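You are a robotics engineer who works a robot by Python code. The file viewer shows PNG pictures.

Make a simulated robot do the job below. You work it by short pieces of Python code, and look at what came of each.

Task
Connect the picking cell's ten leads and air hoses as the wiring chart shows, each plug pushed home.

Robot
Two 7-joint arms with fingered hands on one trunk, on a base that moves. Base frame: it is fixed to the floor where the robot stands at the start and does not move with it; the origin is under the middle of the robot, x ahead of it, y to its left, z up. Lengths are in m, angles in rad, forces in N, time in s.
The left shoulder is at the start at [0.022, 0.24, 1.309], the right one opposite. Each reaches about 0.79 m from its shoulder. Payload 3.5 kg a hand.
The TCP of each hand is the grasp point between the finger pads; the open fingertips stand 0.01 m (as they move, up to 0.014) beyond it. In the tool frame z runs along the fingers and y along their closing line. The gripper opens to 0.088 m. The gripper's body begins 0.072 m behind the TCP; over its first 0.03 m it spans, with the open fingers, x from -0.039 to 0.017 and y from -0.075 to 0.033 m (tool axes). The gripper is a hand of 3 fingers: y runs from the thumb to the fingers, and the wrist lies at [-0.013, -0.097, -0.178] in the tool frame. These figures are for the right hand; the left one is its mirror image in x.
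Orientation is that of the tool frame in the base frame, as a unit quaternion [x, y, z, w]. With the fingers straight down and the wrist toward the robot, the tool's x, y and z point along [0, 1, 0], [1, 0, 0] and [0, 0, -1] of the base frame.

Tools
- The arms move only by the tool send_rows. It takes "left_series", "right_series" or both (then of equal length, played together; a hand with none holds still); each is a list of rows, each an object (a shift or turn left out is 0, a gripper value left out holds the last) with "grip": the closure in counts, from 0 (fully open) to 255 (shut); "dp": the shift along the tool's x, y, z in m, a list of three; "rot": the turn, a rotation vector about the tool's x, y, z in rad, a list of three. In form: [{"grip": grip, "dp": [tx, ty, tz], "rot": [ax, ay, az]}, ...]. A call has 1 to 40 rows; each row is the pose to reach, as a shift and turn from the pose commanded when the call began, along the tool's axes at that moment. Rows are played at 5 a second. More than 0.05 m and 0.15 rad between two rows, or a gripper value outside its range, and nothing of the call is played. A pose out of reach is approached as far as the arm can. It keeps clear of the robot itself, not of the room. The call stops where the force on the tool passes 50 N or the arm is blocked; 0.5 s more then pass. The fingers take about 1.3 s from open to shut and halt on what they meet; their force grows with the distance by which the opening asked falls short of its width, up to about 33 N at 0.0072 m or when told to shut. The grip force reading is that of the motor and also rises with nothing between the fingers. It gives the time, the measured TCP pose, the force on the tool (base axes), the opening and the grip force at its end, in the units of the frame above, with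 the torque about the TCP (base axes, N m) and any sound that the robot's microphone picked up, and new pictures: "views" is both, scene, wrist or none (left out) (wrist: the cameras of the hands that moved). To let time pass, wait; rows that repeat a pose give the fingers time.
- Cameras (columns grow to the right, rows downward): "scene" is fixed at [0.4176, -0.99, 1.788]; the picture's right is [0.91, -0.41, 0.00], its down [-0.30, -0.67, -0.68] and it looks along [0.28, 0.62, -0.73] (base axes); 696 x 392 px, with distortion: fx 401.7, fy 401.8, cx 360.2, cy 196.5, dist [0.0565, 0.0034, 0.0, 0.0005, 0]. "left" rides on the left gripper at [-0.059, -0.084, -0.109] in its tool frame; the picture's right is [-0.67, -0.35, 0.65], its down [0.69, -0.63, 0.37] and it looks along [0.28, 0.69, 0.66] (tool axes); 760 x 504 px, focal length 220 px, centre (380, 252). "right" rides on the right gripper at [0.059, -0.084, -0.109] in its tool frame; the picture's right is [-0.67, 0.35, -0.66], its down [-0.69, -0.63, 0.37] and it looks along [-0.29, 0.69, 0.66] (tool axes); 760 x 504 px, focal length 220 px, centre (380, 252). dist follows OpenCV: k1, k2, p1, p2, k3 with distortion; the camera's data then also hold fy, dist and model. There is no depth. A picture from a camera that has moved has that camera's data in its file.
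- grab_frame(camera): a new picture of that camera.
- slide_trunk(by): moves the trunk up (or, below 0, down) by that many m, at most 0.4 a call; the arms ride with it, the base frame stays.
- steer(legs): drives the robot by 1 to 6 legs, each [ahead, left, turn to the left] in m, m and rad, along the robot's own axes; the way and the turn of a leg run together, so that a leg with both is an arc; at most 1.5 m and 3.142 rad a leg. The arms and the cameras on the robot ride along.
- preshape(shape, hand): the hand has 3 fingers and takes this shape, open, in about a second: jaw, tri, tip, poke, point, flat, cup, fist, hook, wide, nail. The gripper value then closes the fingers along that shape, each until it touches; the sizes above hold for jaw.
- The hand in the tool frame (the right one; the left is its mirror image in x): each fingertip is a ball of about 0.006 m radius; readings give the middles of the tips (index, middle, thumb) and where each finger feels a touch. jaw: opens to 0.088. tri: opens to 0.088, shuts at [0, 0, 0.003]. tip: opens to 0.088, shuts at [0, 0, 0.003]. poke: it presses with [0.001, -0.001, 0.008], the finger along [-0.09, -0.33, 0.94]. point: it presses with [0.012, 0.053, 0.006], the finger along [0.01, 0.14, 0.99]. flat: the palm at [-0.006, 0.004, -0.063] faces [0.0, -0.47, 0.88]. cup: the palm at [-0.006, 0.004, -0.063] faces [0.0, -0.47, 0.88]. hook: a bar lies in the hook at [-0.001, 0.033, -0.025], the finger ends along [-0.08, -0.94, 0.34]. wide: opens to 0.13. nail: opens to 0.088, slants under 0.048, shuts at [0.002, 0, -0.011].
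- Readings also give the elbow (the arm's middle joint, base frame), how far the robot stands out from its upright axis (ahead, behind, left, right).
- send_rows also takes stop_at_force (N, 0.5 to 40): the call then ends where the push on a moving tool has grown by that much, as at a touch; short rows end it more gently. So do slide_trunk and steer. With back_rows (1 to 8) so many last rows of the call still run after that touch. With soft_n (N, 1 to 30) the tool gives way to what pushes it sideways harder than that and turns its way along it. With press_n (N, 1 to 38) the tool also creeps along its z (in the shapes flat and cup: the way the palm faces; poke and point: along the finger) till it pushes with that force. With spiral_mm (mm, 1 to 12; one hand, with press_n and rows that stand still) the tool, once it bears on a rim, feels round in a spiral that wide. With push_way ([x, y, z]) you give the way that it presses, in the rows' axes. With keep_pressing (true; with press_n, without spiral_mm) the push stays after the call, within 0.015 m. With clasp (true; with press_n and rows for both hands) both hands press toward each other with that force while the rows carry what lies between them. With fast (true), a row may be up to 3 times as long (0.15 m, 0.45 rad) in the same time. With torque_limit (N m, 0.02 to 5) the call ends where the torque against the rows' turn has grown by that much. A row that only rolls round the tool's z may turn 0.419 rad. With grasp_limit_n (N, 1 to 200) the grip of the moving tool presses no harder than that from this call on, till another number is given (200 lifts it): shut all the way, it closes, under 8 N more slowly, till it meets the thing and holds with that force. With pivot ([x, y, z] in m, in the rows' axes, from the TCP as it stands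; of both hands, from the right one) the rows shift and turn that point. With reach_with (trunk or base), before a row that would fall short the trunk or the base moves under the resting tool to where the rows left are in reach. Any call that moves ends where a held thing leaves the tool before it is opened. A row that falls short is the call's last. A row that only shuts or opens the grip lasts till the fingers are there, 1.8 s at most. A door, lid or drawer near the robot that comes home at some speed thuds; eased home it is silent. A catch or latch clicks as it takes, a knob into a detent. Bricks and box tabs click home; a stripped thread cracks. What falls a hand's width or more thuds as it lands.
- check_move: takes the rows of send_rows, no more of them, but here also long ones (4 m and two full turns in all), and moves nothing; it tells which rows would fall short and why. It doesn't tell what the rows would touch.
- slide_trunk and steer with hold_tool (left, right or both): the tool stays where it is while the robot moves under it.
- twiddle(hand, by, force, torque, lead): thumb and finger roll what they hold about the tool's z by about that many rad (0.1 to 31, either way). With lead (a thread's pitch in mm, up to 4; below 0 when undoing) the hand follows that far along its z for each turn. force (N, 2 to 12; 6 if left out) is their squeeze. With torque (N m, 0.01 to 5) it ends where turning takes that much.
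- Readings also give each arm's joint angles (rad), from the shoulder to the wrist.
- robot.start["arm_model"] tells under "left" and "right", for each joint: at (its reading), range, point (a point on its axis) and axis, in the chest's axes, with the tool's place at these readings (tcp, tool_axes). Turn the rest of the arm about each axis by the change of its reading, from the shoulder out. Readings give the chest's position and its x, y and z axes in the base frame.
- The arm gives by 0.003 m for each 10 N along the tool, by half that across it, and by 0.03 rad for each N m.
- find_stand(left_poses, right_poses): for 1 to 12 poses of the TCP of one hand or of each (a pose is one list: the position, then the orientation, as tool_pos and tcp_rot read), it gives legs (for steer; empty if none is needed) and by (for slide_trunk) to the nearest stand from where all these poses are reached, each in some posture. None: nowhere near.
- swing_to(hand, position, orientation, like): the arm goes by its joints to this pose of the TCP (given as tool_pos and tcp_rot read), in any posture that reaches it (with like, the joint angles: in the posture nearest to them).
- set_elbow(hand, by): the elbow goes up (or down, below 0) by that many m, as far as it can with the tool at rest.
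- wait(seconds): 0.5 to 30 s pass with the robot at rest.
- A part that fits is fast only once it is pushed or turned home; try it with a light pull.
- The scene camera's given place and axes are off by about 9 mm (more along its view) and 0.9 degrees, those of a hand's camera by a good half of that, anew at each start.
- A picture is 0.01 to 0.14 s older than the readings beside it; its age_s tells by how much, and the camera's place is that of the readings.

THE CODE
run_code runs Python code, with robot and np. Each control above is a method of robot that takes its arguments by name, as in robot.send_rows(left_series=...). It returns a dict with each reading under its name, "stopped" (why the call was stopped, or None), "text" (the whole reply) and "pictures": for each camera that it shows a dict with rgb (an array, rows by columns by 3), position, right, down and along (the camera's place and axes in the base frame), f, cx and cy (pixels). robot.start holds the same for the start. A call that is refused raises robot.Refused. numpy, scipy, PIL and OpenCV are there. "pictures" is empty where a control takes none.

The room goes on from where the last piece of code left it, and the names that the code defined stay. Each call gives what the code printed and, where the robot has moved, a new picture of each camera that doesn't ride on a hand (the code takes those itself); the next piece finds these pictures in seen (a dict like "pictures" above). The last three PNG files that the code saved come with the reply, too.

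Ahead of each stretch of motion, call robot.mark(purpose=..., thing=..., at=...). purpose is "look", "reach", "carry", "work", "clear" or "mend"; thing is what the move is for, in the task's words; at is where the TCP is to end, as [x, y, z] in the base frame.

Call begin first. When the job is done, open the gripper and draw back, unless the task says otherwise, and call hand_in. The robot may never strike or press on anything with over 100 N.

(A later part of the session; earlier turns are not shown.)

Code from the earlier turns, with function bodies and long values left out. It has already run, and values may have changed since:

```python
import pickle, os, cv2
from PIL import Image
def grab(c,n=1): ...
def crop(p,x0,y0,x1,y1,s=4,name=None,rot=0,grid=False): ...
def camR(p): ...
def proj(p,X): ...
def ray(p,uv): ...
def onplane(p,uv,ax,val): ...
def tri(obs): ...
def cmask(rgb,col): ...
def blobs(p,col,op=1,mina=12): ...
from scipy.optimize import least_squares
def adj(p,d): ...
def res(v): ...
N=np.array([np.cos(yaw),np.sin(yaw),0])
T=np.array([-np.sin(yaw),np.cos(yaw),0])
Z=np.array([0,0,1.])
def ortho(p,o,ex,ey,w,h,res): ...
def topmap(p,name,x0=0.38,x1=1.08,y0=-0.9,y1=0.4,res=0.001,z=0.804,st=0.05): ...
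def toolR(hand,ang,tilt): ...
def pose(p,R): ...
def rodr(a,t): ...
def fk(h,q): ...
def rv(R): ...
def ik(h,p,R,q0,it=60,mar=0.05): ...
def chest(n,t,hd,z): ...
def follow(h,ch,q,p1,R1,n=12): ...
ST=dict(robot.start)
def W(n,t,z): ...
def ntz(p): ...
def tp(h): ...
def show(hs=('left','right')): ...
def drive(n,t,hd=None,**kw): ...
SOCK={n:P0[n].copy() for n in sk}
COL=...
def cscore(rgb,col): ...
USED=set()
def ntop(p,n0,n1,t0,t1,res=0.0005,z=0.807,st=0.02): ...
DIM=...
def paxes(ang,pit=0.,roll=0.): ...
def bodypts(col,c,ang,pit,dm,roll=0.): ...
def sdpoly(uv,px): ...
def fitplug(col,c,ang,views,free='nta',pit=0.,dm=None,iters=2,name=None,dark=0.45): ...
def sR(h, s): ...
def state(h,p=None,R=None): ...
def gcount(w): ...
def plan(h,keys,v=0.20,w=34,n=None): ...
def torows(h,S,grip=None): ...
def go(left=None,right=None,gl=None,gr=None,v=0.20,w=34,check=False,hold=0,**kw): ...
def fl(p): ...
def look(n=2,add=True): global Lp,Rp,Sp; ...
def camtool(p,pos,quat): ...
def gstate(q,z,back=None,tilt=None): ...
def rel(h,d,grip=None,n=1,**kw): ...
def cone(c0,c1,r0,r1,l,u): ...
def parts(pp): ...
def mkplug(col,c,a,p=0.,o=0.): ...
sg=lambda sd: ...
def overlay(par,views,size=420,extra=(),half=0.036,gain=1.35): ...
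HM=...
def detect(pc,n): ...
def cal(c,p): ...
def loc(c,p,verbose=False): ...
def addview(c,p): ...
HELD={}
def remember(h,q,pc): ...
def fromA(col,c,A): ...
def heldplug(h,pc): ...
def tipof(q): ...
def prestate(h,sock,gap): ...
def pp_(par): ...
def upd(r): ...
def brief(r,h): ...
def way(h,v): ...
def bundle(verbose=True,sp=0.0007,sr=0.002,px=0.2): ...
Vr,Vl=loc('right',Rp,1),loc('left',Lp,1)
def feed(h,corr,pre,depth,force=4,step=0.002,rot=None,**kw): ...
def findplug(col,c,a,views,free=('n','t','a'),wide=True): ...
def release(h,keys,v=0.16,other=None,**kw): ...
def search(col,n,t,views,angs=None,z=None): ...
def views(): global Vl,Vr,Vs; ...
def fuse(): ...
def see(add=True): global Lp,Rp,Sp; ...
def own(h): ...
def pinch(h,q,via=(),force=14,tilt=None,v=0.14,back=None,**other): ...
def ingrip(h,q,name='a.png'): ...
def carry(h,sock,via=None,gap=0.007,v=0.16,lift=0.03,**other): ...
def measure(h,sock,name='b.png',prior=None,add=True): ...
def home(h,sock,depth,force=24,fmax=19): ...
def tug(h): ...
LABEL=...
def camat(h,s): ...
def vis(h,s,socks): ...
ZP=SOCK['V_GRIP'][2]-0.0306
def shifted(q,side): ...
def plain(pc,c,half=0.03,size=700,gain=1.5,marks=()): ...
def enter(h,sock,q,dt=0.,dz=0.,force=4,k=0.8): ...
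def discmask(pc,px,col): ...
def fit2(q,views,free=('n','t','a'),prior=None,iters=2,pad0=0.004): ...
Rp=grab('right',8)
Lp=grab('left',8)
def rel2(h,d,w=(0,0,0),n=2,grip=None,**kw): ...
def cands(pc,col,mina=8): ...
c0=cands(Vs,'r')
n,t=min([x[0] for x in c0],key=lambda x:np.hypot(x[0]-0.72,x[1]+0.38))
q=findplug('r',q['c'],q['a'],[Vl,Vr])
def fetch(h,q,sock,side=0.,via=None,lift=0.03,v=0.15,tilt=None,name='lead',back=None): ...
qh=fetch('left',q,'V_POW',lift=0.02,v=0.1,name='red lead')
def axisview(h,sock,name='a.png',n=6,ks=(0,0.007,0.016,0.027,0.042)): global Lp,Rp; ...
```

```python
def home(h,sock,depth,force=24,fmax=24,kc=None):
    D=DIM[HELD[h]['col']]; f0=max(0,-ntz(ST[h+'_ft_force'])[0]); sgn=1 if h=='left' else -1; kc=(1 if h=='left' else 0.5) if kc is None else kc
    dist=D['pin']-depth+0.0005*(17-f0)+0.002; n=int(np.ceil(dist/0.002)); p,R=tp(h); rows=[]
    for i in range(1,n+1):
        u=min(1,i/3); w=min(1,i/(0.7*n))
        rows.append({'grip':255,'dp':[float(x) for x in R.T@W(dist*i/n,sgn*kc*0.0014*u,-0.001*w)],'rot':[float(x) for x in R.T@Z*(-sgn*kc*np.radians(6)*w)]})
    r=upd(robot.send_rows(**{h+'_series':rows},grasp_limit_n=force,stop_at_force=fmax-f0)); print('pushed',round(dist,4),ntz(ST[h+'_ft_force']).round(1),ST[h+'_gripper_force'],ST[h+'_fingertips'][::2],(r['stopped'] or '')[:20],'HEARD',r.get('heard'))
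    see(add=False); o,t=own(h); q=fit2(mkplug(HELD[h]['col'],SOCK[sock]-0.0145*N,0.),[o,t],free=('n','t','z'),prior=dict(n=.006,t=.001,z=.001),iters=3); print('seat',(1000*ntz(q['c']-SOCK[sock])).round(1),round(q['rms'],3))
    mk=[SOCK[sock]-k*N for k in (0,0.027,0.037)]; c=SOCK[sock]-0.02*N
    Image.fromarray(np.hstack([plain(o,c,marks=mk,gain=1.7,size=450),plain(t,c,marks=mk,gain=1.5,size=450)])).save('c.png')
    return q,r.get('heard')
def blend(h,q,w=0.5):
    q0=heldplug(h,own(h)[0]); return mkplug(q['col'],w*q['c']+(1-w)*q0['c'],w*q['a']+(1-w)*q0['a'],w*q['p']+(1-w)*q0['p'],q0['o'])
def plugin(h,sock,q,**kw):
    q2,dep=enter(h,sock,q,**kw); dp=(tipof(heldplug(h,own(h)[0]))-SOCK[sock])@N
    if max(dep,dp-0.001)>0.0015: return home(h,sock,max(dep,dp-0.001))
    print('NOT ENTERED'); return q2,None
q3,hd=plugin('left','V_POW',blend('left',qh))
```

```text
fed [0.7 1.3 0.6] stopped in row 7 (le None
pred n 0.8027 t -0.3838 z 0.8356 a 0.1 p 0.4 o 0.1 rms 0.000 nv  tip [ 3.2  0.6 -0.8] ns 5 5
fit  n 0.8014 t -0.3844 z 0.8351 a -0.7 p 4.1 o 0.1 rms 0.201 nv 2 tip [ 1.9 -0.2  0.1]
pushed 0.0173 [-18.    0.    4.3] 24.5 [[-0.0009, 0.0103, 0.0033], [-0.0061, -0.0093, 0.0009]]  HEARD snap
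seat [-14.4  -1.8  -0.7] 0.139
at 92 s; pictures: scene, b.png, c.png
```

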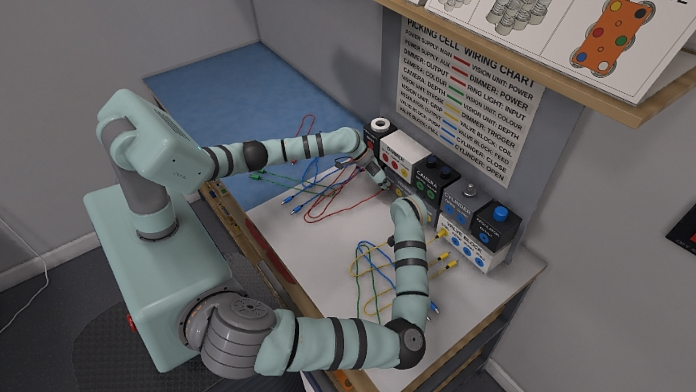

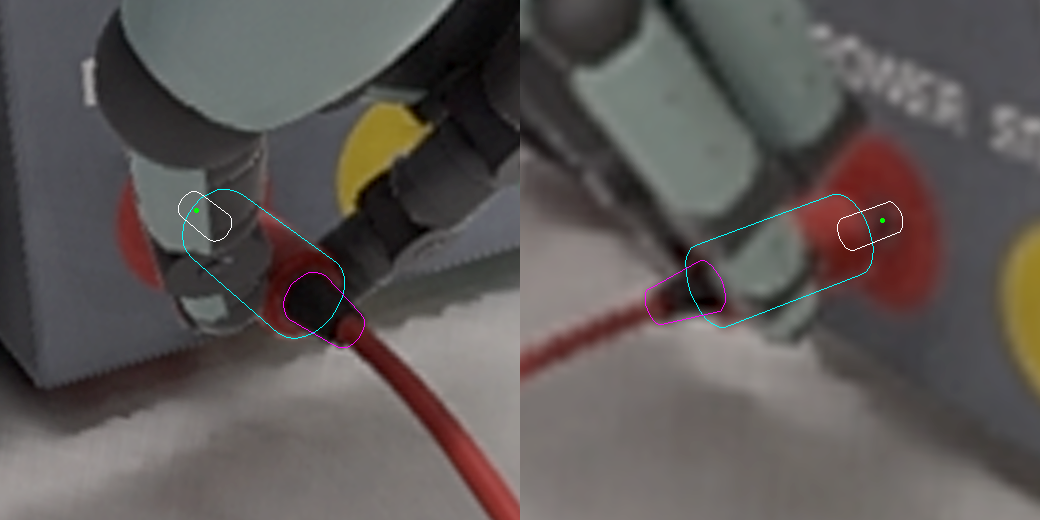

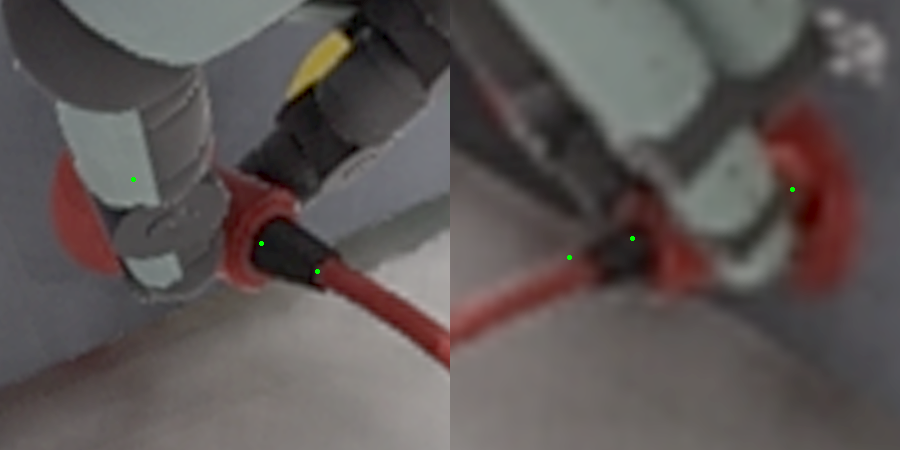

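```python
print(cands(Vr,'y'),cands(Vs,'y'))
ya=search('y',0.777,-0.68,[Vr,Vs],angs=[-5]); yb=search('y',0.776,-0.714,[Vr,Vs],angs=[-5]); print(pp_(ya),pp_(yb))
def reach(h,keys,q0=None,base=None,verbose=True):
    c=np.array(ST['chest position']);C=np.array(ST['chest axes']).T; q=np.array(ST[h+'_joint angles'] if q0 is None else q0)
    if base is not None: c=c+(base-ntz(ST['robot x, y, heading'][:2]+[0])[1])*T
    out=[]; prev=state(h) if q0 is None else None
    for k in keys:
        k=np.array(k,float)
        if prev is None: q,e=follow(h,(c,C),q,W(*k[:3]),sR(h,k))
        else:
            for u in np.linspace(0,1,12)[1:]:
                s_=prev+(k-prev)*u; q,e=ik(h,C.T@(W(*s_[:3])-c),C.T@sR(h,s_),q,it=25)
        prev=k; P=fk(h,q)[2]; out.append(e)
        if verbose: print(k.round(3),'err',round(e*1000,1),'q',q.round(2),'elbow',ntz(c+C@P[3]).round(2))
    return out
reach('right',[gstate(yb,0.81),[0.80,-0.429,0.84,0,0,32],[0.6,-0.6,0.92,-50,0,32],[0.436,-0.71,0.81,-123,0,32],[0.46,-0.5,0.85,-60,0,32],[0.80,-0.473,0.84,0,0,32]])
for s_ in ([0.73,-0.24,0.92,12,0,30],[0.74,-0.26,0.93,12,0,30]): print(vis('left',s_,['V_STR','V_COL','C_COL']))
```

```text
[([0.627, -0.533], 883), ([0.619, -0.595], 262), ([0.698, -0.612], 681), ([0.695, -0.67], 403), ([0.778, -0.678], 419), ([0.777, -0.709], 303)] [([0.778, -0.678], 269), ([0.777, -0.712], 260)]
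n 0.7761 t -0.6775 z 0.8060 a -4.8 p 0.0 o 0.0 rms 0.069 nv 2 n 0.7743 t -0.7111 z 0.8060 a -4.4 p 0.0 o 0.0 rms 0.054 nv 2
[ 0.766 -0.71   0.81  -4.432  0.    32.   ] err 0.1 q [ 0.85  0.77 -0.6   1.21  1.75 -0.99 -1.25] elbow [ 0.4  -0.88  0.99]
[ 0.8   -0.429  0.84   0.     0.    32.   ] err 0.3 q [ 1.27  0.19 -0.8   0.75  1.45 -0.87 -1.01] elbow [ 0.48 -0.68  1.03]
[  0.6   -0.6    0.92 -50.     0.    32.  ] err 0.1 q [ 0.81  0.64 -0.73  2.25  0.99 -2.09  0.96] elbow [ 0.4  -0.85  0.96]
[   0.436   -0.71     0.81  -123.       0.      32.   ] err 0.0 q [ 0.05  0.05 -0.52  2.25  0.28 -2.81  1.65] elbow [ 0.18 -0.72  0.84]
[  0.46  -0.5    0.85 -60.     0.    32.  ] err 0.0 q [ 0.47  0.12 -1.09  2.23  0.56 -2.61  1.32] elbow [ 0.3  -0.72  0.86]
[ 0.8   -0.473  0.84   0.     0.    32.   ] err 0.1 q [ 1.35  0.41 -1.21  0.9   1.79 -0.68 -1.03] elbow [ 0.49 -0.74  1.06]
['V_STR: px(378,211) margin 41 dist 0.34 ang 54', 'V_COL: px(370,193) margin 52 dist 0.38 ang 58', 'C_COL: px(302,156) margin 59 dist 0.42 ang 62']
['V_STR: px(390,215) margin 46 dist 0.33 ang 55', 'V_COL: px(381,196) margin 54 dist 0.36 ang 58', 'C_COL: px(310,158) margin 58 dist 0.40 ang 62']
at 92 s; pictures: none, as the robot has not moved
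```

```python
def tug(h):
    f=-ntz(ST[h+'_ft_force'])[0]; r=rel(h,[-(0.00048*f+0.0024),0,0],n=3); print('pull',ntz(ST[h+'_ft_force']).round(1),r.get('heard'))
def home(h,sock,depth,force=24,fmax=24,kc=None):
    D=DIM[HELD[h]['col']]; f0=max(0,-ntz(ST[h+'_ft_force'])[0]); sgn=1 if h=='left' else -1; kc=(1 if h=='left' else 0.5) if kc is None else kc
    dist=D['pin']-depth+0.0005*(17-f0)+0.0015; n=int(np.ceil(dist/0.002)); p,R=tp(h); rows=[]
    for i in range(1,n+1):
        u=min(1,i/3); w=min(1,i/(0.7*n))
        rows.append({'grip':255,'dp':[float(x) for x in R.T@W(dist*i/n,sgn*kc*0.0014*u,0)],'rot':[float(x) for x in R.T@Z*(-sgn*kc*np.radians(6)*w)]})
    r=upd(robot.send_rows(**{h+'_series':rows},grasp_limit_n=force,stop_at_force=fmax-f0)); print('pushed',round(dist,4),ntz(ST[h+'_ft_force']).round(1),ST[h+'_gripper_force'],ST[h+'_fingertips'][::2],(r['stopped'] or '')[:20],'HEARD',r.get('heard'))
    return seat(h,sock),r.get('heard')
def seat(h,sock):
    see(add=False); o,t=own(h); q=fit2(mkplug(HELD[h]['col'],SOCK[sock]-0.0145*N,0.),[o,t],free=('n','t','z'),prior=dict(n=.006,t=.001,z=.001),iters=3); print('seat',(1000*ntz(q['c']-SOCK[sock])).round(1),round(q['rms'],3))
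    mk=[SOCK[sock]-k*N for k in (0,0.027,0.037)]; c=SOCK[sock]-0.02*N
    Image.fromarray(np.hstack([plain(o,c,marks=mk,gain=1.7,size=450),plain(t,c,marks=mk,gain=1.5,size=450)])).save('c.png'); return q
tug('left'); USED.add('V_POW')
robot.mark(purpose='clear',thing='red lead plug in VISION UNIT: POWER',at=fl(W(0.735,-0.25,0.925)))
r=release('left',[[0.735,-0.25,0.925,12,0,30]],other=dict(right=[[0.745,-0.66,0.895,-8,0,32],gstate(yb,0.85,back=0.014)],gr=gcount(0.022))); see(); show()
yb=findplug('y',yb['c'],yb['a'],[Vr,Vl]); print(pp_(yb))
qh=fetch('right',yb,'V_STR',side=-0.0005,lift=0.035,via=[[0.745,-0.66,0.875,-2,0,32],[0.74,-0.53,0.875,0,0,32]],name='yellow lead')
```

```text
pull [ 3.7 -1.   1.9] None
left ntz [ 0.7328 -0.2503  0.9251] F [ 0.9 -0.2  0.6] w 0.0243 gf 0.0 elb [ 0.39 -0.03  1.04] q [ 0.88  1.01 -0.57  1.66  1.65 -1.13 -0.63]
right ntz [ 0.7608 -0.7108  0.8511] F [0.2 0.6 0.5] w 0.0209 gf 0.1 elb [ 0.4  -0.9   1.01] q [ 0.86  0.85 -0.6   1.36  1.75 -1.04 -1.1 ]
base [ 0.135 -0.48 ] 12.4 chest z 1.145 t 97.1 stopped None
n 0.7739 t -0.7117 z 0.8060 a -4.1 p 0.0 o 0.0 rms 0.137 nv 2
down [ 0.7662 -0.7107  0.8107 -3.8696 -0.1049 32.025 ] [ 0.6  0.1 -0.2] None
pressed [ 0.7657 -0.7111  0.8103 -3.8746 -0.1216 32.2446] [-0.8 -0.2  3.5] [[0.002, 0.0192, 0.0099], None, [0.0015, -0.0215, 0.0106]]
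shut 0.003 14.0 [[-0.0004, 0.0088, 0.0059], [-0.007, -0.0034, -0.0409], [0.0001, -0.0118, 0.0029]] [[0.0004, 0.0066, 0.0054], None, [0.0002, -0.0074, 0.0035]] None
NOT PICKED
at 100 s; pictures: scene
```

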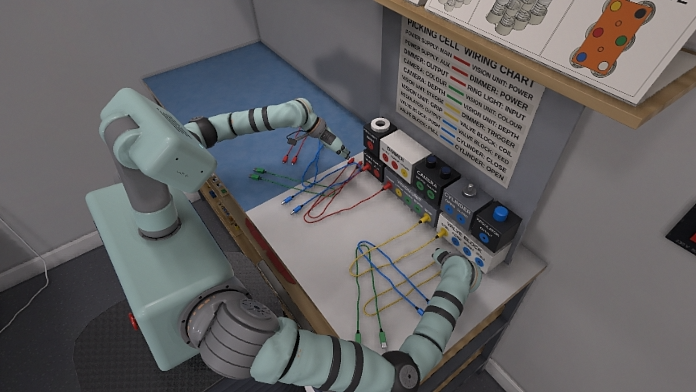

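```python
def pinch(h,q,via=(),force=14,tilt=None,v=0.14,back=None,**other):
    g=gstate(q,0.8105,tilt=tilt,back=back); a=gstate(q,0.830,tilt=tilt,back=back)
    r=go(**{h:list(via)+[a,g]},v=v,**other); f=ntz(ST[h+'_ft_force']); print('down',state(h).round(4),f.round(1),r['stopped'])
    if r['stopped'] or np.linalg.norm(f)>8: return False
    if f[2]<2.5: r=upd(robot.send_rows(**{h+'_series':[{}]*2},press_n=2.5,push_way=way(h,-Z))); print('pressed',state(h)[2].round(4),ntz(ST[h+'_ft_force']).round(1),ST.get(h+'_touch'))
    if state(h)[2]>0.8128: return False
    r=upd(robot.send_rows(**{h+'_series':[{'grip':255}]*3},grasp_limit_n=force)); ft=ST[h+'_fingertips']; print('shut',ST[h+'_gripper_force'],ft[::2],ST.get(h+'_touch'),r['stopped'])
    return ft[0][1]-ft[2][1]>0.018
q1=ingrip('right',yb)
if q1['rms']<0.2:
    robot.mark(purpose='carry',thing='yellow lead plug to VISION UNIT: STROBE',at=fl(SOCK['V_STR']-0.035*N))
    r=carry('right','V_STR',lift=0.035,v=0.15,via=[[0.745,-0.66,0.878,-2,0,32],[0.74,-0.53,0.878,0,0,32]]); qh=measure('right','V_STR')
```

```text
in grip n 0.7748 t -0.7103 z 0.8060 a -2.7 p 0.0 o 0.0 rms 0.218 nv 2 tool [-0.0053  0.0002  0.0087]
at 101 s; pictures: a.png
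```

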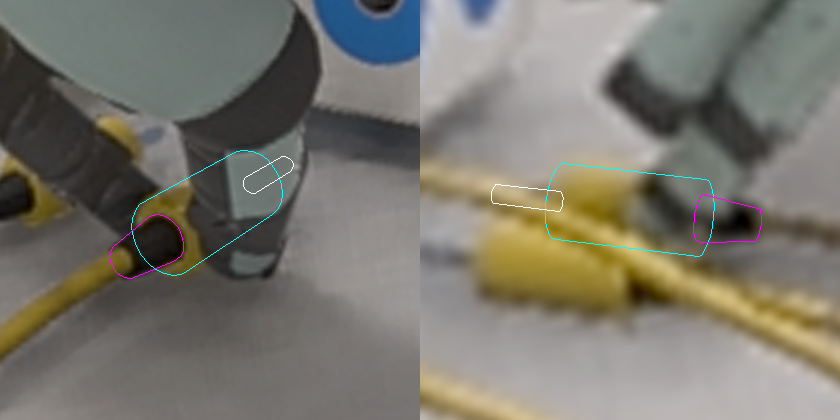

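```python
q1=fit2(mkplug('y',yb['c']+0.0003*T,yb['a']),[Vr],prior=dict(n=.001,t=.002,a=.02)); print(pp_(q1)); remember('right',q1,Vr)
robot.mark(purpose='carry',thing='yellow lead plug to VISION UNIT: STROBE',at=fl(SOCK['V_STR']-0.035*N))
r=carry('right','V_STR',lift=0.035,v=0.15,via=[[0.745,-0.66,0.878,-2,0,32],[0.74,-0.53,0.878,0,0,32]]); qh=measure('right','V_STR'); Image.fromarray(Lp['rgb']).save('a.png')
```

```text
n 0.7747 t -0.7107 z 0.8060 a -4.1 p 0.0 o 0.0 rms 0.103 nv 1
carried [ 0.7813 -0.4299  0.8383  0.0945 -0.0174 31.7622] [-0.4  0.6 -0.4] 0.0023 6.5 None None
pred n 0.7923 t -0.4303 z 0.8328 a 0.0 p -0.5 o -0.1 rms 0.000 nv  tip [-4.1 -1.9 -4. ] ns 1 6
fit  n 0.7911 t -0.4312 z 0.8331 a -0.9 p 3.5 o -0.1 rms 0.170 nv 2 tip [-5.2 -3.1 -2. ]
at 105 s; pictures: scene, b.png, a.png
```

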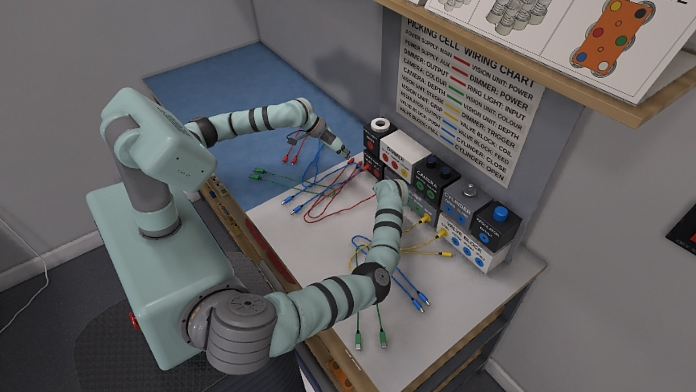

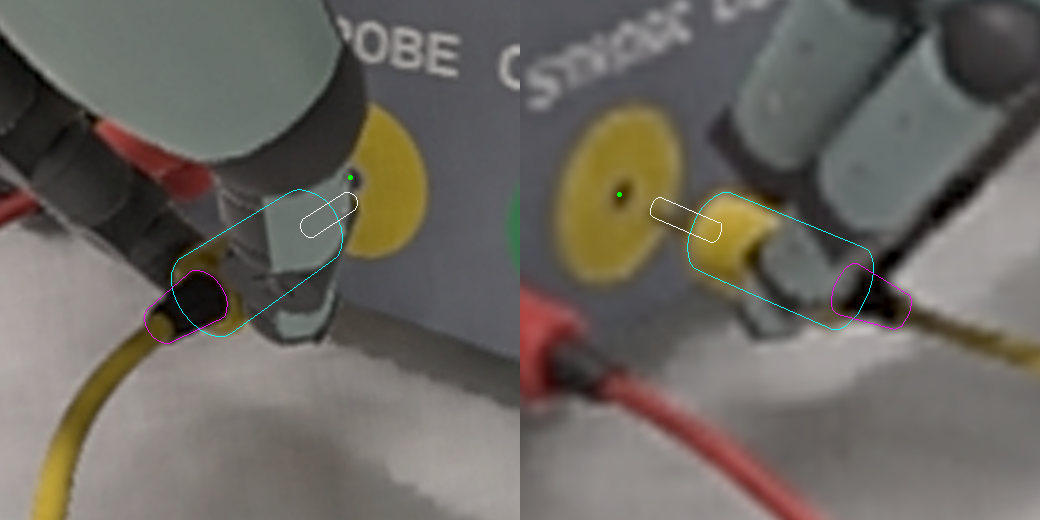

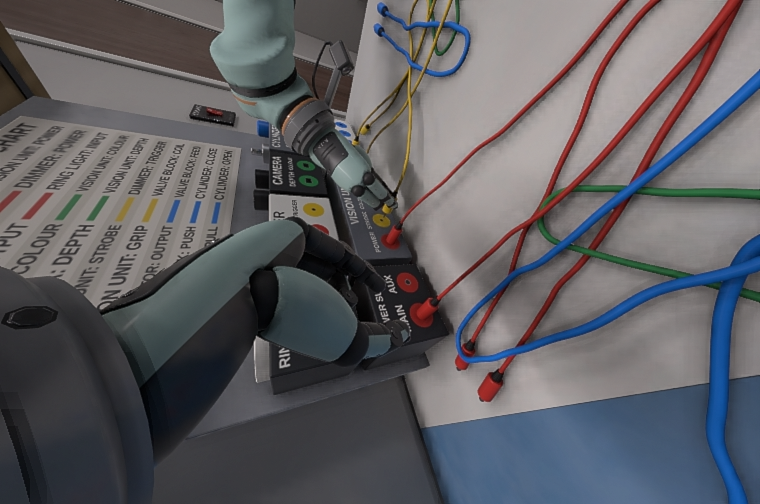

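```python
def rimpts(pc,n,R0=0.0149):
    X=SOCK[n]; dep=(X-pc['position'])@pc['along']
    if dep<0.03: return None
    H,Wd=pc['rgb'].shape[:2]; an=np.linspace(0,2*np.pi,60,endpoint=False); rs=np.arange(0.0105,0.0196,0.00025)
    dirs=np.outer(np.cos(an),T)+np.outer(np.sin(an),Z); P=X+dirs[:,None]*rs[None,:,None]; uv=proj(pc,P.reshape(-1,3)).reshape(60,len(rs),2)
    ins=(uv.min((1,2))>1)&(uv[...,0].max(1)<Wd-2)&(uv[...,1].max(1)<H-2)
    if ins.sum()<24: return None
    rgb=cv2.remap(pc['rgb'],uv[...,0].astype(np.float32),uv[...,1].astype(np.float32),cv2.INTER_LINEAR); sc=cscore(rgb,COL[n]); v=rgb.astype(float).mean(2)
    hi=sc[:,:5].mean(1);lo=sc[:,-5:].mean(1); ok=ins&(hi-lo>18)
    if pc.get('cam') in HM: ok&=np.array([cv2.pointPolygonTest(HM[pc['cam']],(float(a),float(b)),True)<-1 for a,b in uv[:,18]])
    if ok.sum()<24: return None
    vo=v[:,-5:].mean(1); ok&=(hi>0.72*np.median(hi[ok]))&(lo<np.median(lo[ok])+12)&(np.abs(vo-np.median(vo[ok]))<0.3*np.median(vo[ok])+10)
    e=rs[0]+(np.clip((sc-lo[:,None])/(hi-lo+1e-6)[:,None],0,1).sum(1)-0.5)*0.00025
    if ok.sum()<24: return None
    A=np.c_[np.cos(an),np.sin(an),np.ones(60)]; mpp=dep/pc['f']; tol=max(0.0004,0.35*mpp); k=ok.copy()
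    for it in range(5):
        w=np.linalg.lstsq(np.vstack([A[k],[0,0,2.5]]),np.r_[(e-R0)[k],0],rcond=None)[0]; rr=np.abs(e-R0-A@w); k=ok&(rr<max(tol,0.0016/(it+1)**1.5))
        if k.sum()<24: return None
    if np.hypot(w[0],w[1])>0.004 or abs(w[2])>0.0008 or np.linalg.norm(A[k,:2].mean(0))>0.72: return None
    return proj(pc,X+w[0]*T+w[1]*Z)[0],k.sum(),w
def loc(c,p,verbose=False):
    pc=cal(c,p); q=pc; o={}
    if c=='scene': pc['ns']=0;pc['o']={};return pc
    for rnd in range(2):
        d={n:rimpts(q,n) for n in SOCK}; d={n:x for n,x in d.items() if x is not None}
        while d:
            X=np.array([SOCK[n] for n in d]);U=np.array([x[0] for x in d.values()]); sg_=np.array([0.2 if x[1]>=54 and n not in USED else 0.35 if x[1]>=40 else 0.5 for n,x in d.items()])[:,None]
            s=least_squares(lambda v:np.r_[((proj(adj(pc,v),X)-U)/sg_).ravel(),v/np.array([.0008]*3+[.002]*3)],np.zeros(6),x_scale=0.001,loss='soft_l1',f_scale=2)
            e=np.linalg.norm(s.fun[:-6].reshape(-1,2),axis=1)
            if e.max()>2.5: del d[list(d)[e.argmax()]]; continue
            q=adj(pc,s.x); break
    q['ns']=len(d); q['o']={n:x[0] for n,x in d.items() if x[1]>=56 and n not in USED}
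    if verbose and d: print(c,{n:(int(x[1]),round(float(x[2][2])*1000,2)) for n,x in d.items()},(s.x*1000).round(1),np.sqrt(np.mean(s.fun[:-6]**2)).round(2))
    return q
loc('right',Rp,1);loc('left',Lp,1)
qh=measure('right','V_STR',add=False); axisview('right','V_STR',ks=(0,0.005,0.017,0.043))
```

```text
right {'V_COL': (60, -0.42), 'V_DEP': (40, -0.34)} [-0.1  0.5 -1.  -0.9  0.   0.1] 0.26
left {'D_TRG': (60, -0.6), 'C_DEP': (58, 0.01), 'C_COL': (46, 0.11), 'P_MAIN': (37, -0.12), 'P_AUX': (58, -0.15), 'V_POW': (44, -0.21), 'V_STR': (51, -0.26), 'VB_PUSH': (36, -0.14), 'VB_PULL': (41, -0.1)} [-0.4  0.4 -0.4 -0.1 -0.5  0.7] 0.15
pred n 0.7918 t -0.4306 z 0.8332 a -0.0 p -0.5 o -0.1 rms 0.000 nv  tip [-4.6 -2.2 -3.7] ns 2 9
fit  n 0.7910 t -0.4313 z 0.8331 a -1.4 p 3.1 o -0.1 rms 0.203 nv 2 tip [-5.4 -3.5 -2.2]
at 105 s; pictures: b.png, a.png
```

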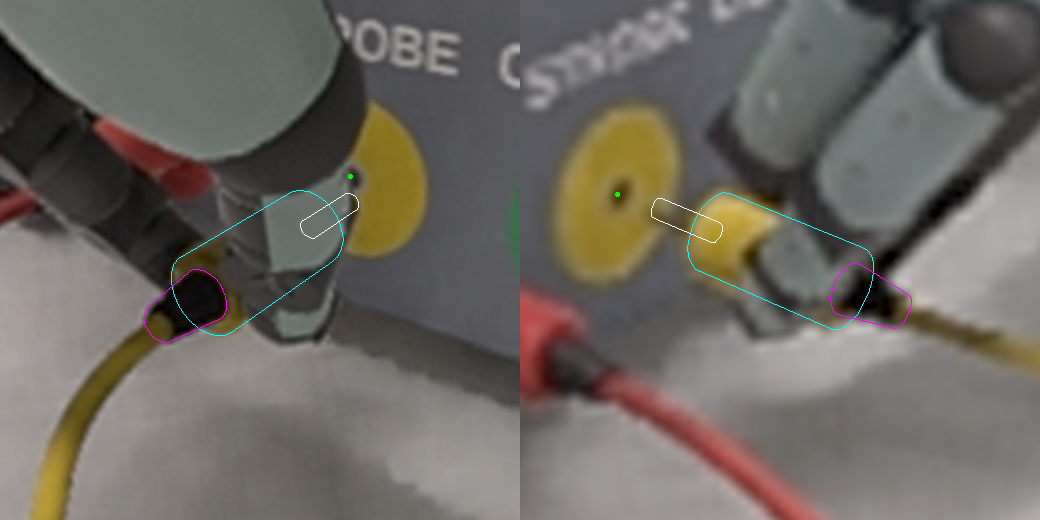

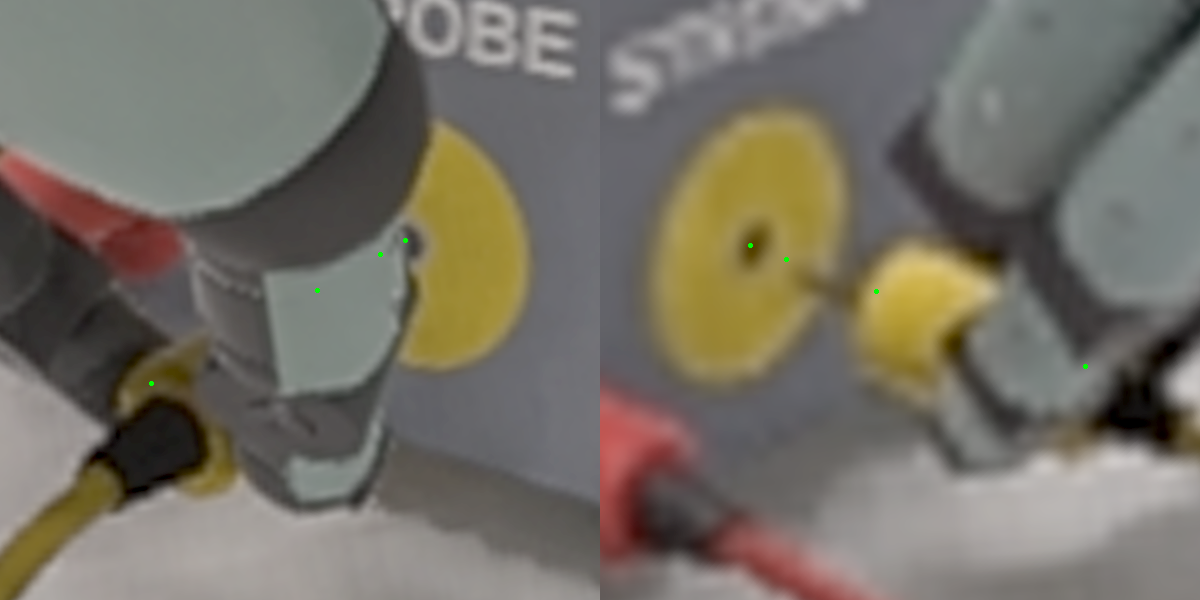

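```python
q3,hd=plugin('right','V_STR',blend('right',qh,0.8),dt=-0.0005)
```

```text
fed [ 0.5 -1.5  0.1] stopped in row 8 (ri None
pred n 0.8016 t -0.4298 z 0.8368 a -0.7 p 0.7 o -0.1 rms 0.000 nv  tip [ 5.2 -1.6  0.5] ns 3 9
fit  n 0.8000 t -0.4298 z 0.8362 a -3.7 p 3.1 o -0.1 rms 0.174 nv 2 tip [ 3.5 -3.   0.9]
pushed 0.0178 [-22.   -0.6   1.7] 23.9 [[0.0005, 0.0063, 0.0041], [0.0097, -0.0085, 0.0016]]  HEARD None
seat [-19.3   3.8  -1.2] 0.321
at 110 s; pictures: scene, b.png, c.png
```

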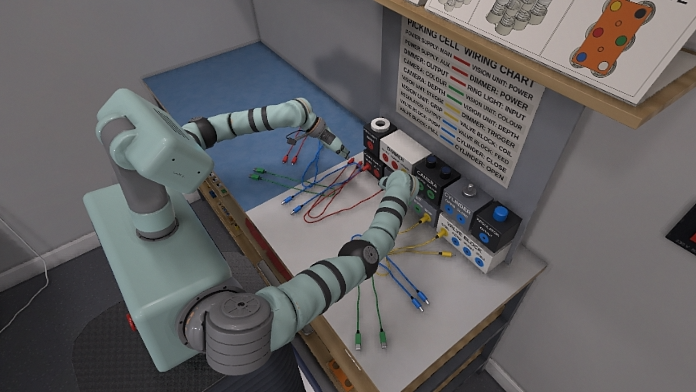

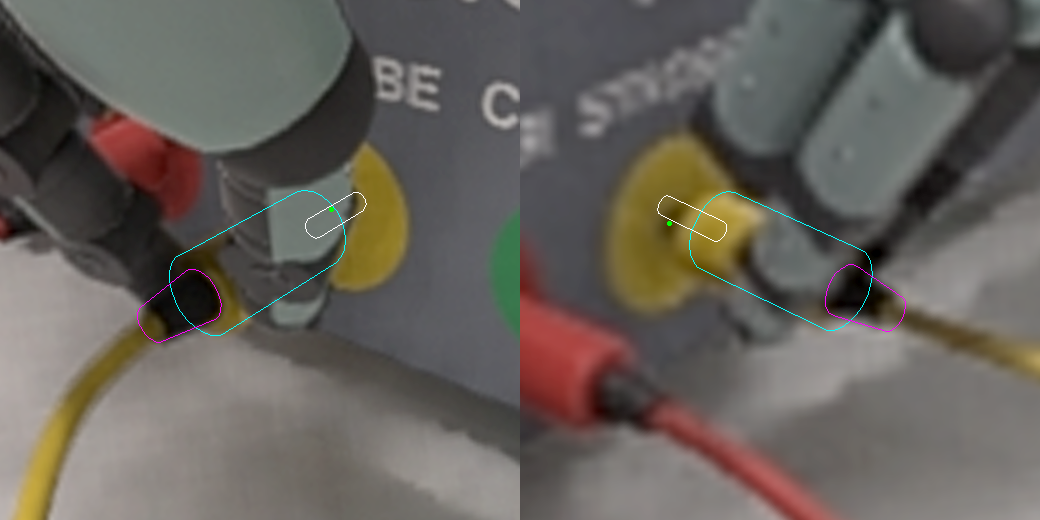

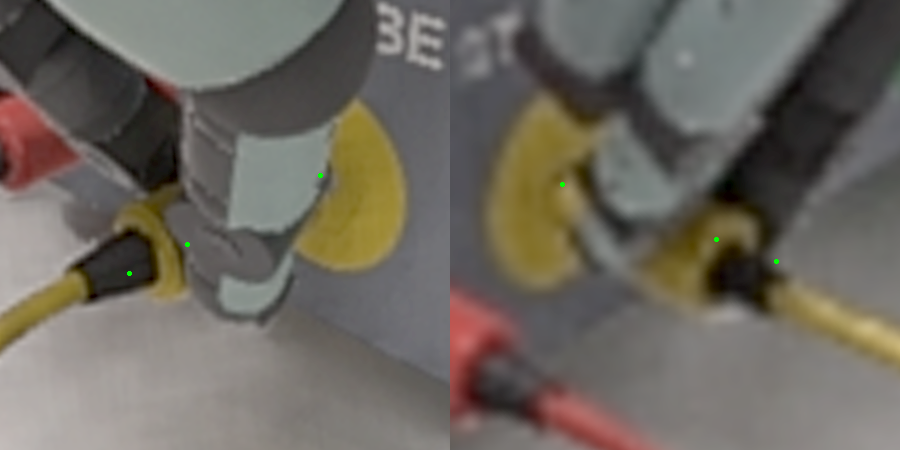

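```python
def unplain(pc,c,xy,half=0.03,size=450):
    v=c-pc['position'];v/=np.linalg.norm(v);ex=np.cross(v,Z);ex/=np.linalg.norm(ex);ey=np.cross(v,ex);res=2*half/size
    return proj(pc,c-half*ex-half*ey+xy[0]*res*ex+xy[1]*res*ey)[0]
c=SOCK['V_STR']-0.02*N
for a,b in (((150,250),(712-450,262)),((80,283),(772-450,293))):
    X,e=tri([(Vr,unplain(Vr,c,a)),(Vl,unplain(Vl,c,b))]); print((1000*ntz(X-SOCK['V_STR'])).round(1),e)
for a0 in (-8,-15):
    x=fit2(mkplug('y',SOCK['V_STR']-0.018*N+0.003*T,np.radians(a0)),[Vr,Vl],free=('n','t','z','a','p'),prior=dict(n=.006,t=.004,z=.004,a=.2,p=.2),iters=4); print(pp_(x),(1000*ntz(tipof(x)-SOCK['V_STR'])).round(1))
overlay(x,[Vr,Vl],size=650,half=0.032,gain=1.6,extra=[SOCK['V_STR']]).save('b.png'); print(state('right').round(4),ST['right_touch'],ntz(ST['right_ft_torque']))
```

```text
[-29.7   4.   -1. ] [array([0.4, 0.2]), array([ 0.2, -0.1])]
[-40.6   5.2  -1.6] [array([0.5, 0.3]), array([ 0.2, -0.1])]
n 0.8024 t -0.4266 z 0.8363 a -8.4 p 3.7 o 0.0 rms 0.131 nv 2 [ 5.7 -1.8  1.3]
n 0.8024 t -0.4266 z 0.8363 a -8.4 p 3.7 o 0.0 rms 0.131 nv 2 [ 5.7 -1.8  1.3]
[ 0.8034 -0.4262  0.8429  4.2165  0.2119 29.7705] [[0.0012, 0.0071, 0.0044], None, [0.0097, -0.0048, 0.0027]] [-0.06504496  0.07595494  0.2       ]
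at 110 s; pictures: b.png
```

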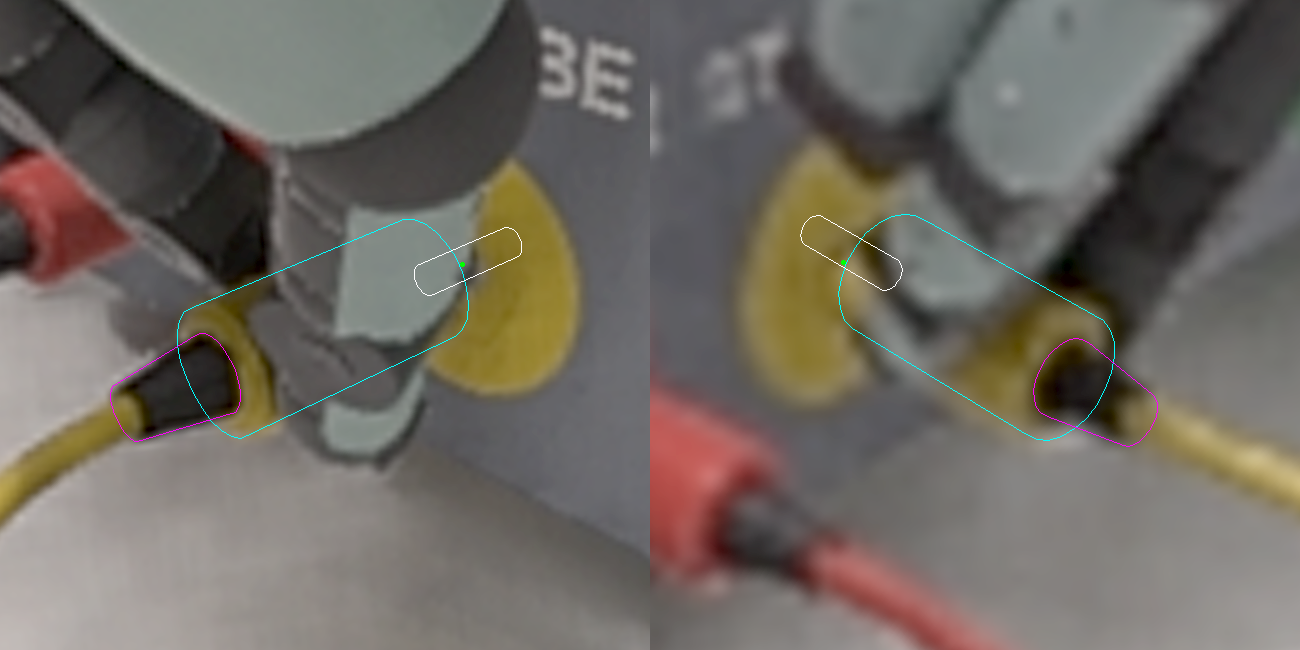

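```python
robot.mark(purpose='mend',thing='yellow lead plug in VISION UNIT: STROBE',at=fl(SOCK['V_STR']-0.022*N))
r=rel2('right',[-0.0085,-0.0008,0],n=3)
r=rel2('right',[0,0,0],n=1,grip=gcount(0.019))
see(add=False); print(state('right').round(4),ST.get('right_touch'))
x=fit2(x,[Vr,Vl],free=('n','t','z','a','p'),prior=dict(n=.006,t=.004,z=.004,a=.2,p=.2),iters=4); print(pp_(x),(1000*ntz(tipof(x)-SOCK['V_STR'])).round(1))
overlay(x,[Vr,Vl],size=500,half=0.032,gain=1.6,extra=[SOCK['V_STR']]).save('b.png')
```

```text
F [-2.6  1.6  5.1] M [-0.   -0.01  0.09] gf 23.8 [[0.0013, 0.0054, 0.0029], [0.0092, -0.0088, 0.0014]]  HEARD None
F [-0.3  0.7  0.9] M [0.   0.   0.01] gf 0.0 [[0.0, 0.0158, 0.0035], [-0.0002, -0.0168, 0.0029]]  HEARD None
[ 0.8014 -0.4264  0.8443  3.9324  0.2566 30.027 ] None
n 0.8022 t -0.4290 z 0.8361 a -0.6 p 0.7 o 0.0 rms 0.114 nv 2 [ 5.8 -0.9 -0.2]
at 113 s; pictures: scene, b.png
```

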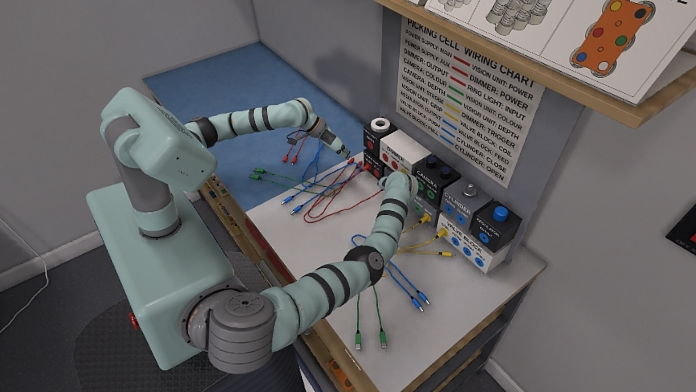

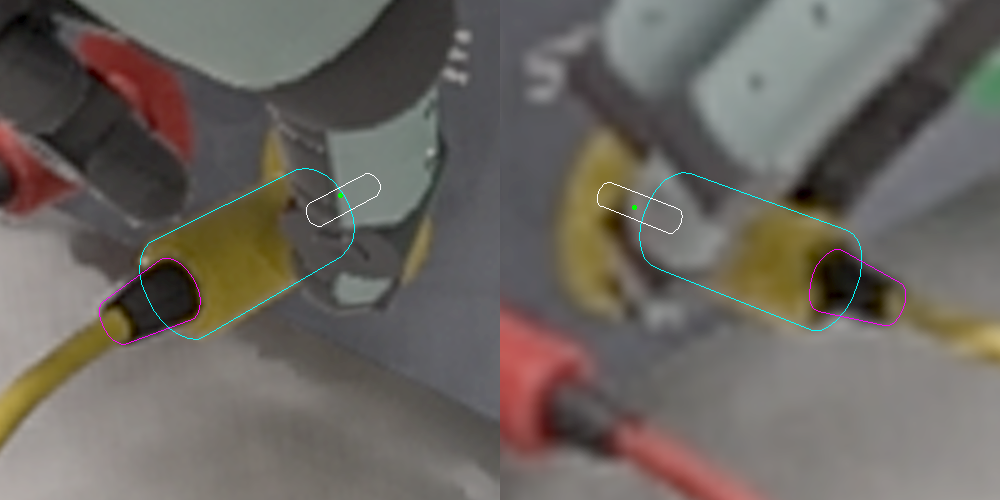

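```python
r=go(right=[[0.7955,-0.4297,0.8388,4,0,31]],v=0.03)
r=upd(robot.send_rows(right_series=[{'grip':255}]*3,grasp_limit_n=26)); print(ntz(ST['right_ft_force']).round(1),ST['right_fingertips'][::2],ST.get('right_touch'),ST['right_gripper_force'])
robot.mark(purpose='work',thing='yellow lead plug into VISION UNIT: STROBE',at=fl(SOCK['V_STR']-0.018*N))
r=rel2('right',[0.015,-0.0018,0],w=(0,0,3),n=8,stop_at_force=24); q3=seat('right','V_STR'); print(state('right').round(4))
```

```text
[-2.8  0.4 -4.1] [[0.0024, 0.0019, 0.0013], [0.0, -0.0022, 0.0002]] [[0.0018, 0.0095, -0.0094], None, [-0.0005, -0.0014, -0.0036]] 26.0
F [-25.1   1.4  -8.9] M [-0.07 -0.29  0.16] gf 26.4 [[0.0027, 0.0031, 0.001], [0.008, 0.0008, -0.001]]  HEARD None
seat [-14.    3.2   1.5] 0.278
[ 0.8043 -0.4318  0.8307  7.1486 -0.6323 31.0016]
at 118 s; pictures: scene, c.png
```

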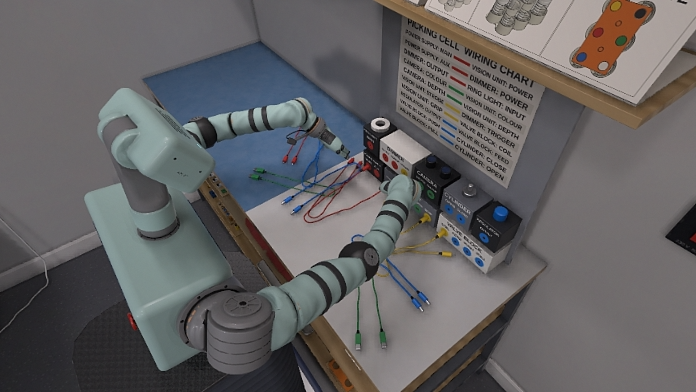

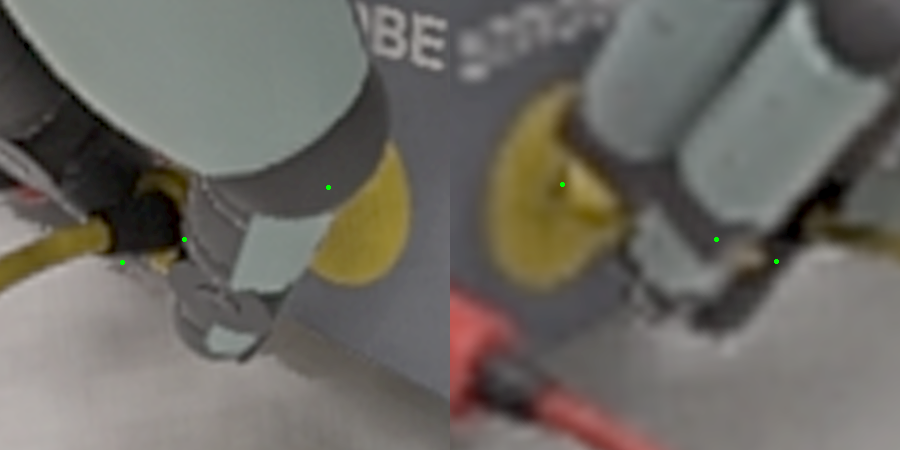

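```python
robot.mark(purpose='mend',thing='yellow lead plug in VISION UNIT: STROBE',at=fl(SOCK['V_STR']-0.026*N))
r=rel2('right',[-0.011,0,0.002],n=3)
r=rel2('right',[0,0,0],n=2,grip=gcount(0.021)); print('raw',state('right').round(4))
see(add=False); print('fused',state('right').round(4),ST.get('right_touch'),Vr['ns'],ST['chest position'],ST['right_joint angles'])
x=fit2(x,[Vr,Vl],free=('n','t','z','a','p'),prior=dict(n=.006,t=.004,z=.004,a=.2,p=.2),iters=4); print(pp_(x),(1000*ntz(tipof(x)-SOCK['V_STR'])).round(1))
P,R=tp('right'); tips=P+np.array(ST['right_fingertips'])[::2]@R.T; print([(1000*ntz(t_-SOCK['V_STR'])).round(1) for t_ in tips])
overlay(x,[Vr,Vl],size=600,half=0.036,gain=1.6,extra=[SOCK['V_STR'],*tips]).save('b.png')
```

```text
F [ 2.4  5.5 -9.1] M [-0.12 -0.1   0.  ] gf 26.0 [[0.0027, 0.0031, 0.001], [0.0072, 0.0012, -0.0011]]  HEARD None
F [-0.6 -0.3  0.3] M [ 0.02 -0.    0.03] gf 0.0 [[0.0, 0.0167, 0.0039], [0.0, -0.0174, 0.003]]  HEARD None
raw [ 0.8002 -0.4335  0.83    7.1686 -0.4358 30.9039]
fused [ 0.7999 -0.433   0.8301  7.1194 -0.3965 30.9118] None 2 [0.2498, -0.4337, 1.1438] [1.271, 0.159, -0.712, 0.66, 1.585, -0.976, -1.244]
n 0.7984 t -0.4334 z 0.8382 a 0.9 p -1.6 o 0.0 rms 0.106 nv 1 [ 2.1 -4.6  0.9]
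[array([-21.5,  12.2, -10. ]), array([-17.8, -21.7,  -9. ])]
at 122 s; pictures: scene, b.png
```

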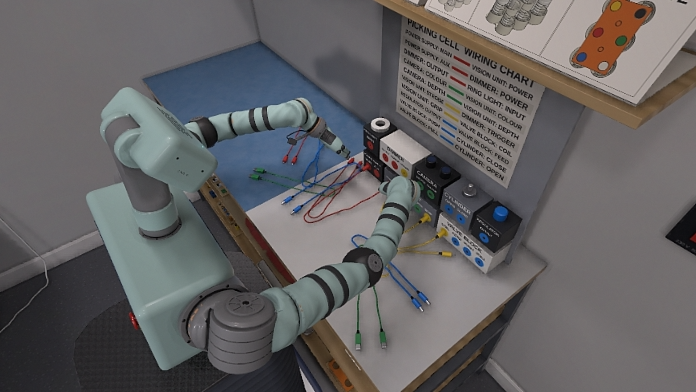

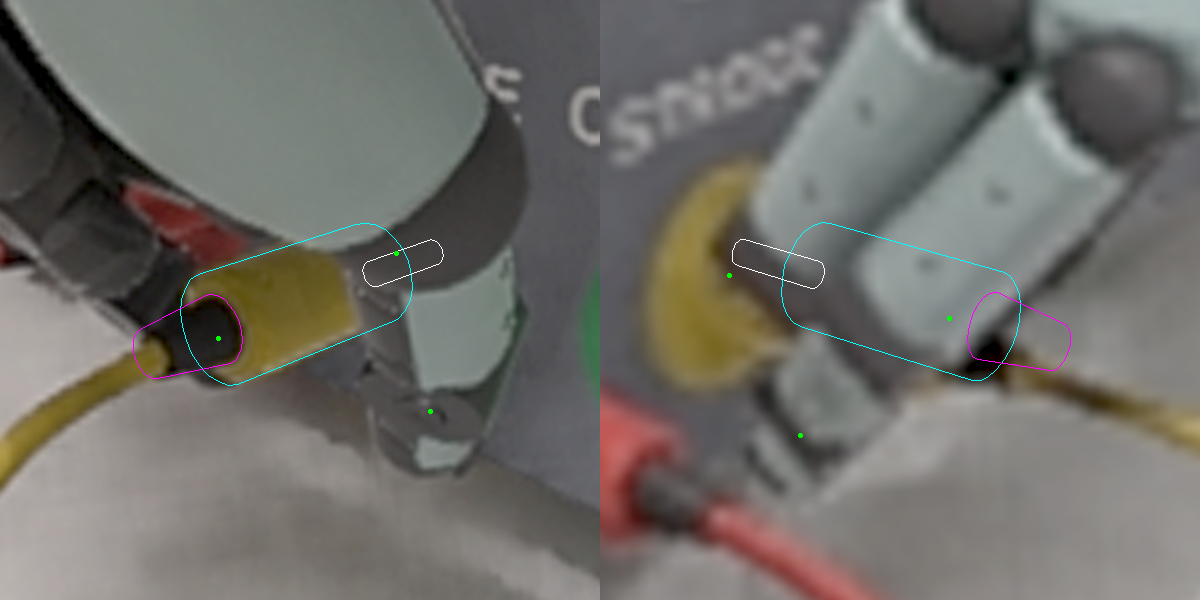

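```python
r=go(right=[[0.7950,-0.4292,0.8395,4,0,31]],v=0.03,hold=1); print('raw',state('right').round(4)); brief(r,'right')
see(add=False); print('fused',state('right').round(4),Vr['ns'])
x=fit2(mkplug('y',SOCK['V_STR']-0.019*N,0.),[Vr,Vl],free=('n','t','z','a','p'),prior=dict(n=.006,t=.002,z=.002,a=.1,p=.1),iters=4); print(pp_(x),(1000*ntz(tipof(x)-SOCK['V_STR'])).round(1))
P,R=tp('right'); tips=P+np.array(ST['right_fingertips'])[::2]@R.T; print([(1000*ntz(t_-SOCK['V_STR'])).round(1) for t_ in tips])
overlay(x,[Vr,Vl],size=600,half=0.036,gain=1.6,extra=[SOCK['V_STR'],*tips]).save('b.png')
```

```text
raw [ 0.7942 -0.4299  0.8485  3.7779  0.3836 30.8801]
clock: 123.0
right_tool_pos: [0.8687, -0.247, 0.8485]
right_ft_force: [0.5, -0.6, -0.9]
right_ft_torque: [-0.01, -0.01, 0.01]
right_width: 0.0201
right_gripper_force: 0.2
right_fingertips: [[0.0, 0.0167, 0.0039], [-0.0075, -0.0025, -0.0402], [0.0, -0.0174, 0.003]]
fused [ 0.7936 -0.4304  0.8478  3.8535  0.2998 30.9455] 3
n 0.8019 t -0.4297 z 0.8362 a 2.1 p 1.0 o 0.0 rms 0.122 nv 2 [ 5.5 -0.3  0. ]
[array([-26.9,  14.8,   7.9]), array([-25.1, -19.2,   8.5])]
at 123 s; pictures: scene, b.png
```

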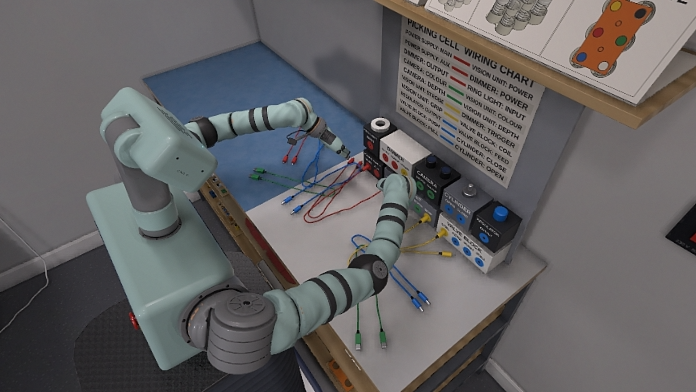

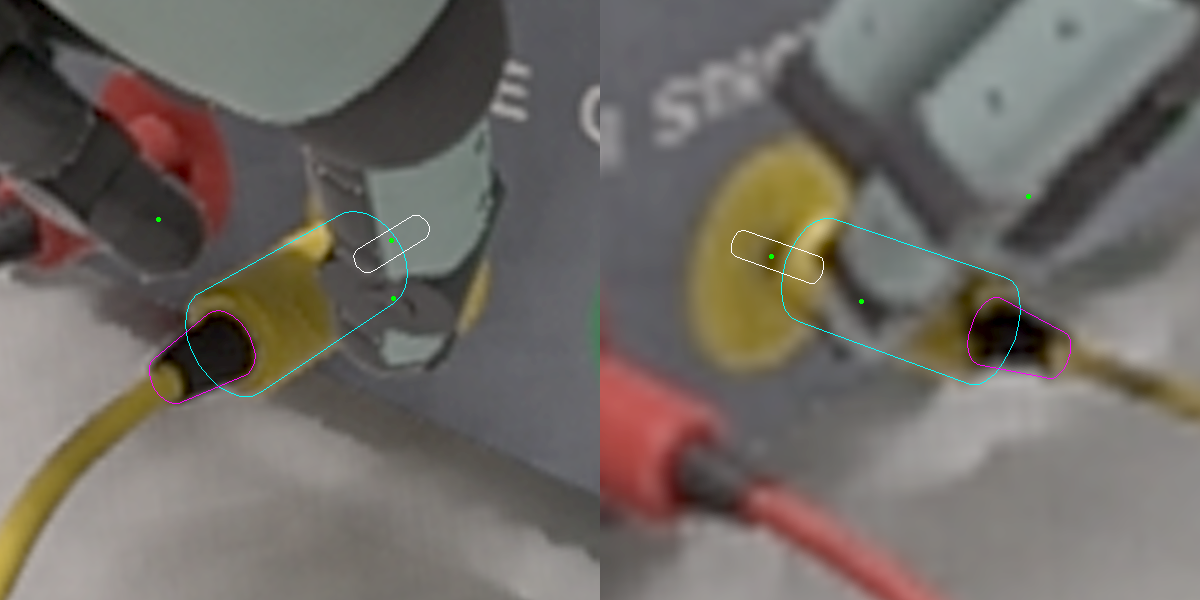

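```python
def tipsrel(h,sock):
    P,R=tp(h); tips=P+np.array(ST[h+'_fingertips'])[::2]@R.T; return np.array([(1000*ntz(t_-SOCK[sock])).round(1) for t_ in tips])
r=go(right=[[0.7945,-0.4292,0.8396,4,0,31]],v=0.03,hold=1); see(add=False); tr=tipsrel('right','V_STR'); print(state('right').round(4),tr)
if abs(tr[:,2].mean())<1.3:
    r=upd(robot.send_rows(right_series=[{'grip':255}]*3,grasp_limit_n=12)); print(ntz(ST['right_ft_force']).round(1),ST['right_fingertips'][::2],ST.get('right_touch'),ST['right_gripper_force'])
    see(add=False); print(state('right').round(4),tipsrel('right','V_STR')); axisview('right','V_STR',n=2,ks=(0,0.033,0.043))
```

```text
[ 0.7947 -0.4295  0.8392  3.9398 -0.2052 30.8597] [[-25.8  15.7  -0.9]
 [-23.9 -18.3   0. ]]
[ 2.2 -0.7 -1. ] [[0.0018, 0.0084, 0.0034], [0.0005, -0.0112, 0.0027]] [[0.0011, 0.007, 0.002], None, [0.0005, -0.0068, 0.0009]] 11.8
[ 0.7947 -0.43    0.8391  3.9149 -0.2059 30.9251] [[-27.    6.8  -1.4]
 [-24.9 -12.7  -0. ]]
at 126 s; pictures: scene, a.png
```

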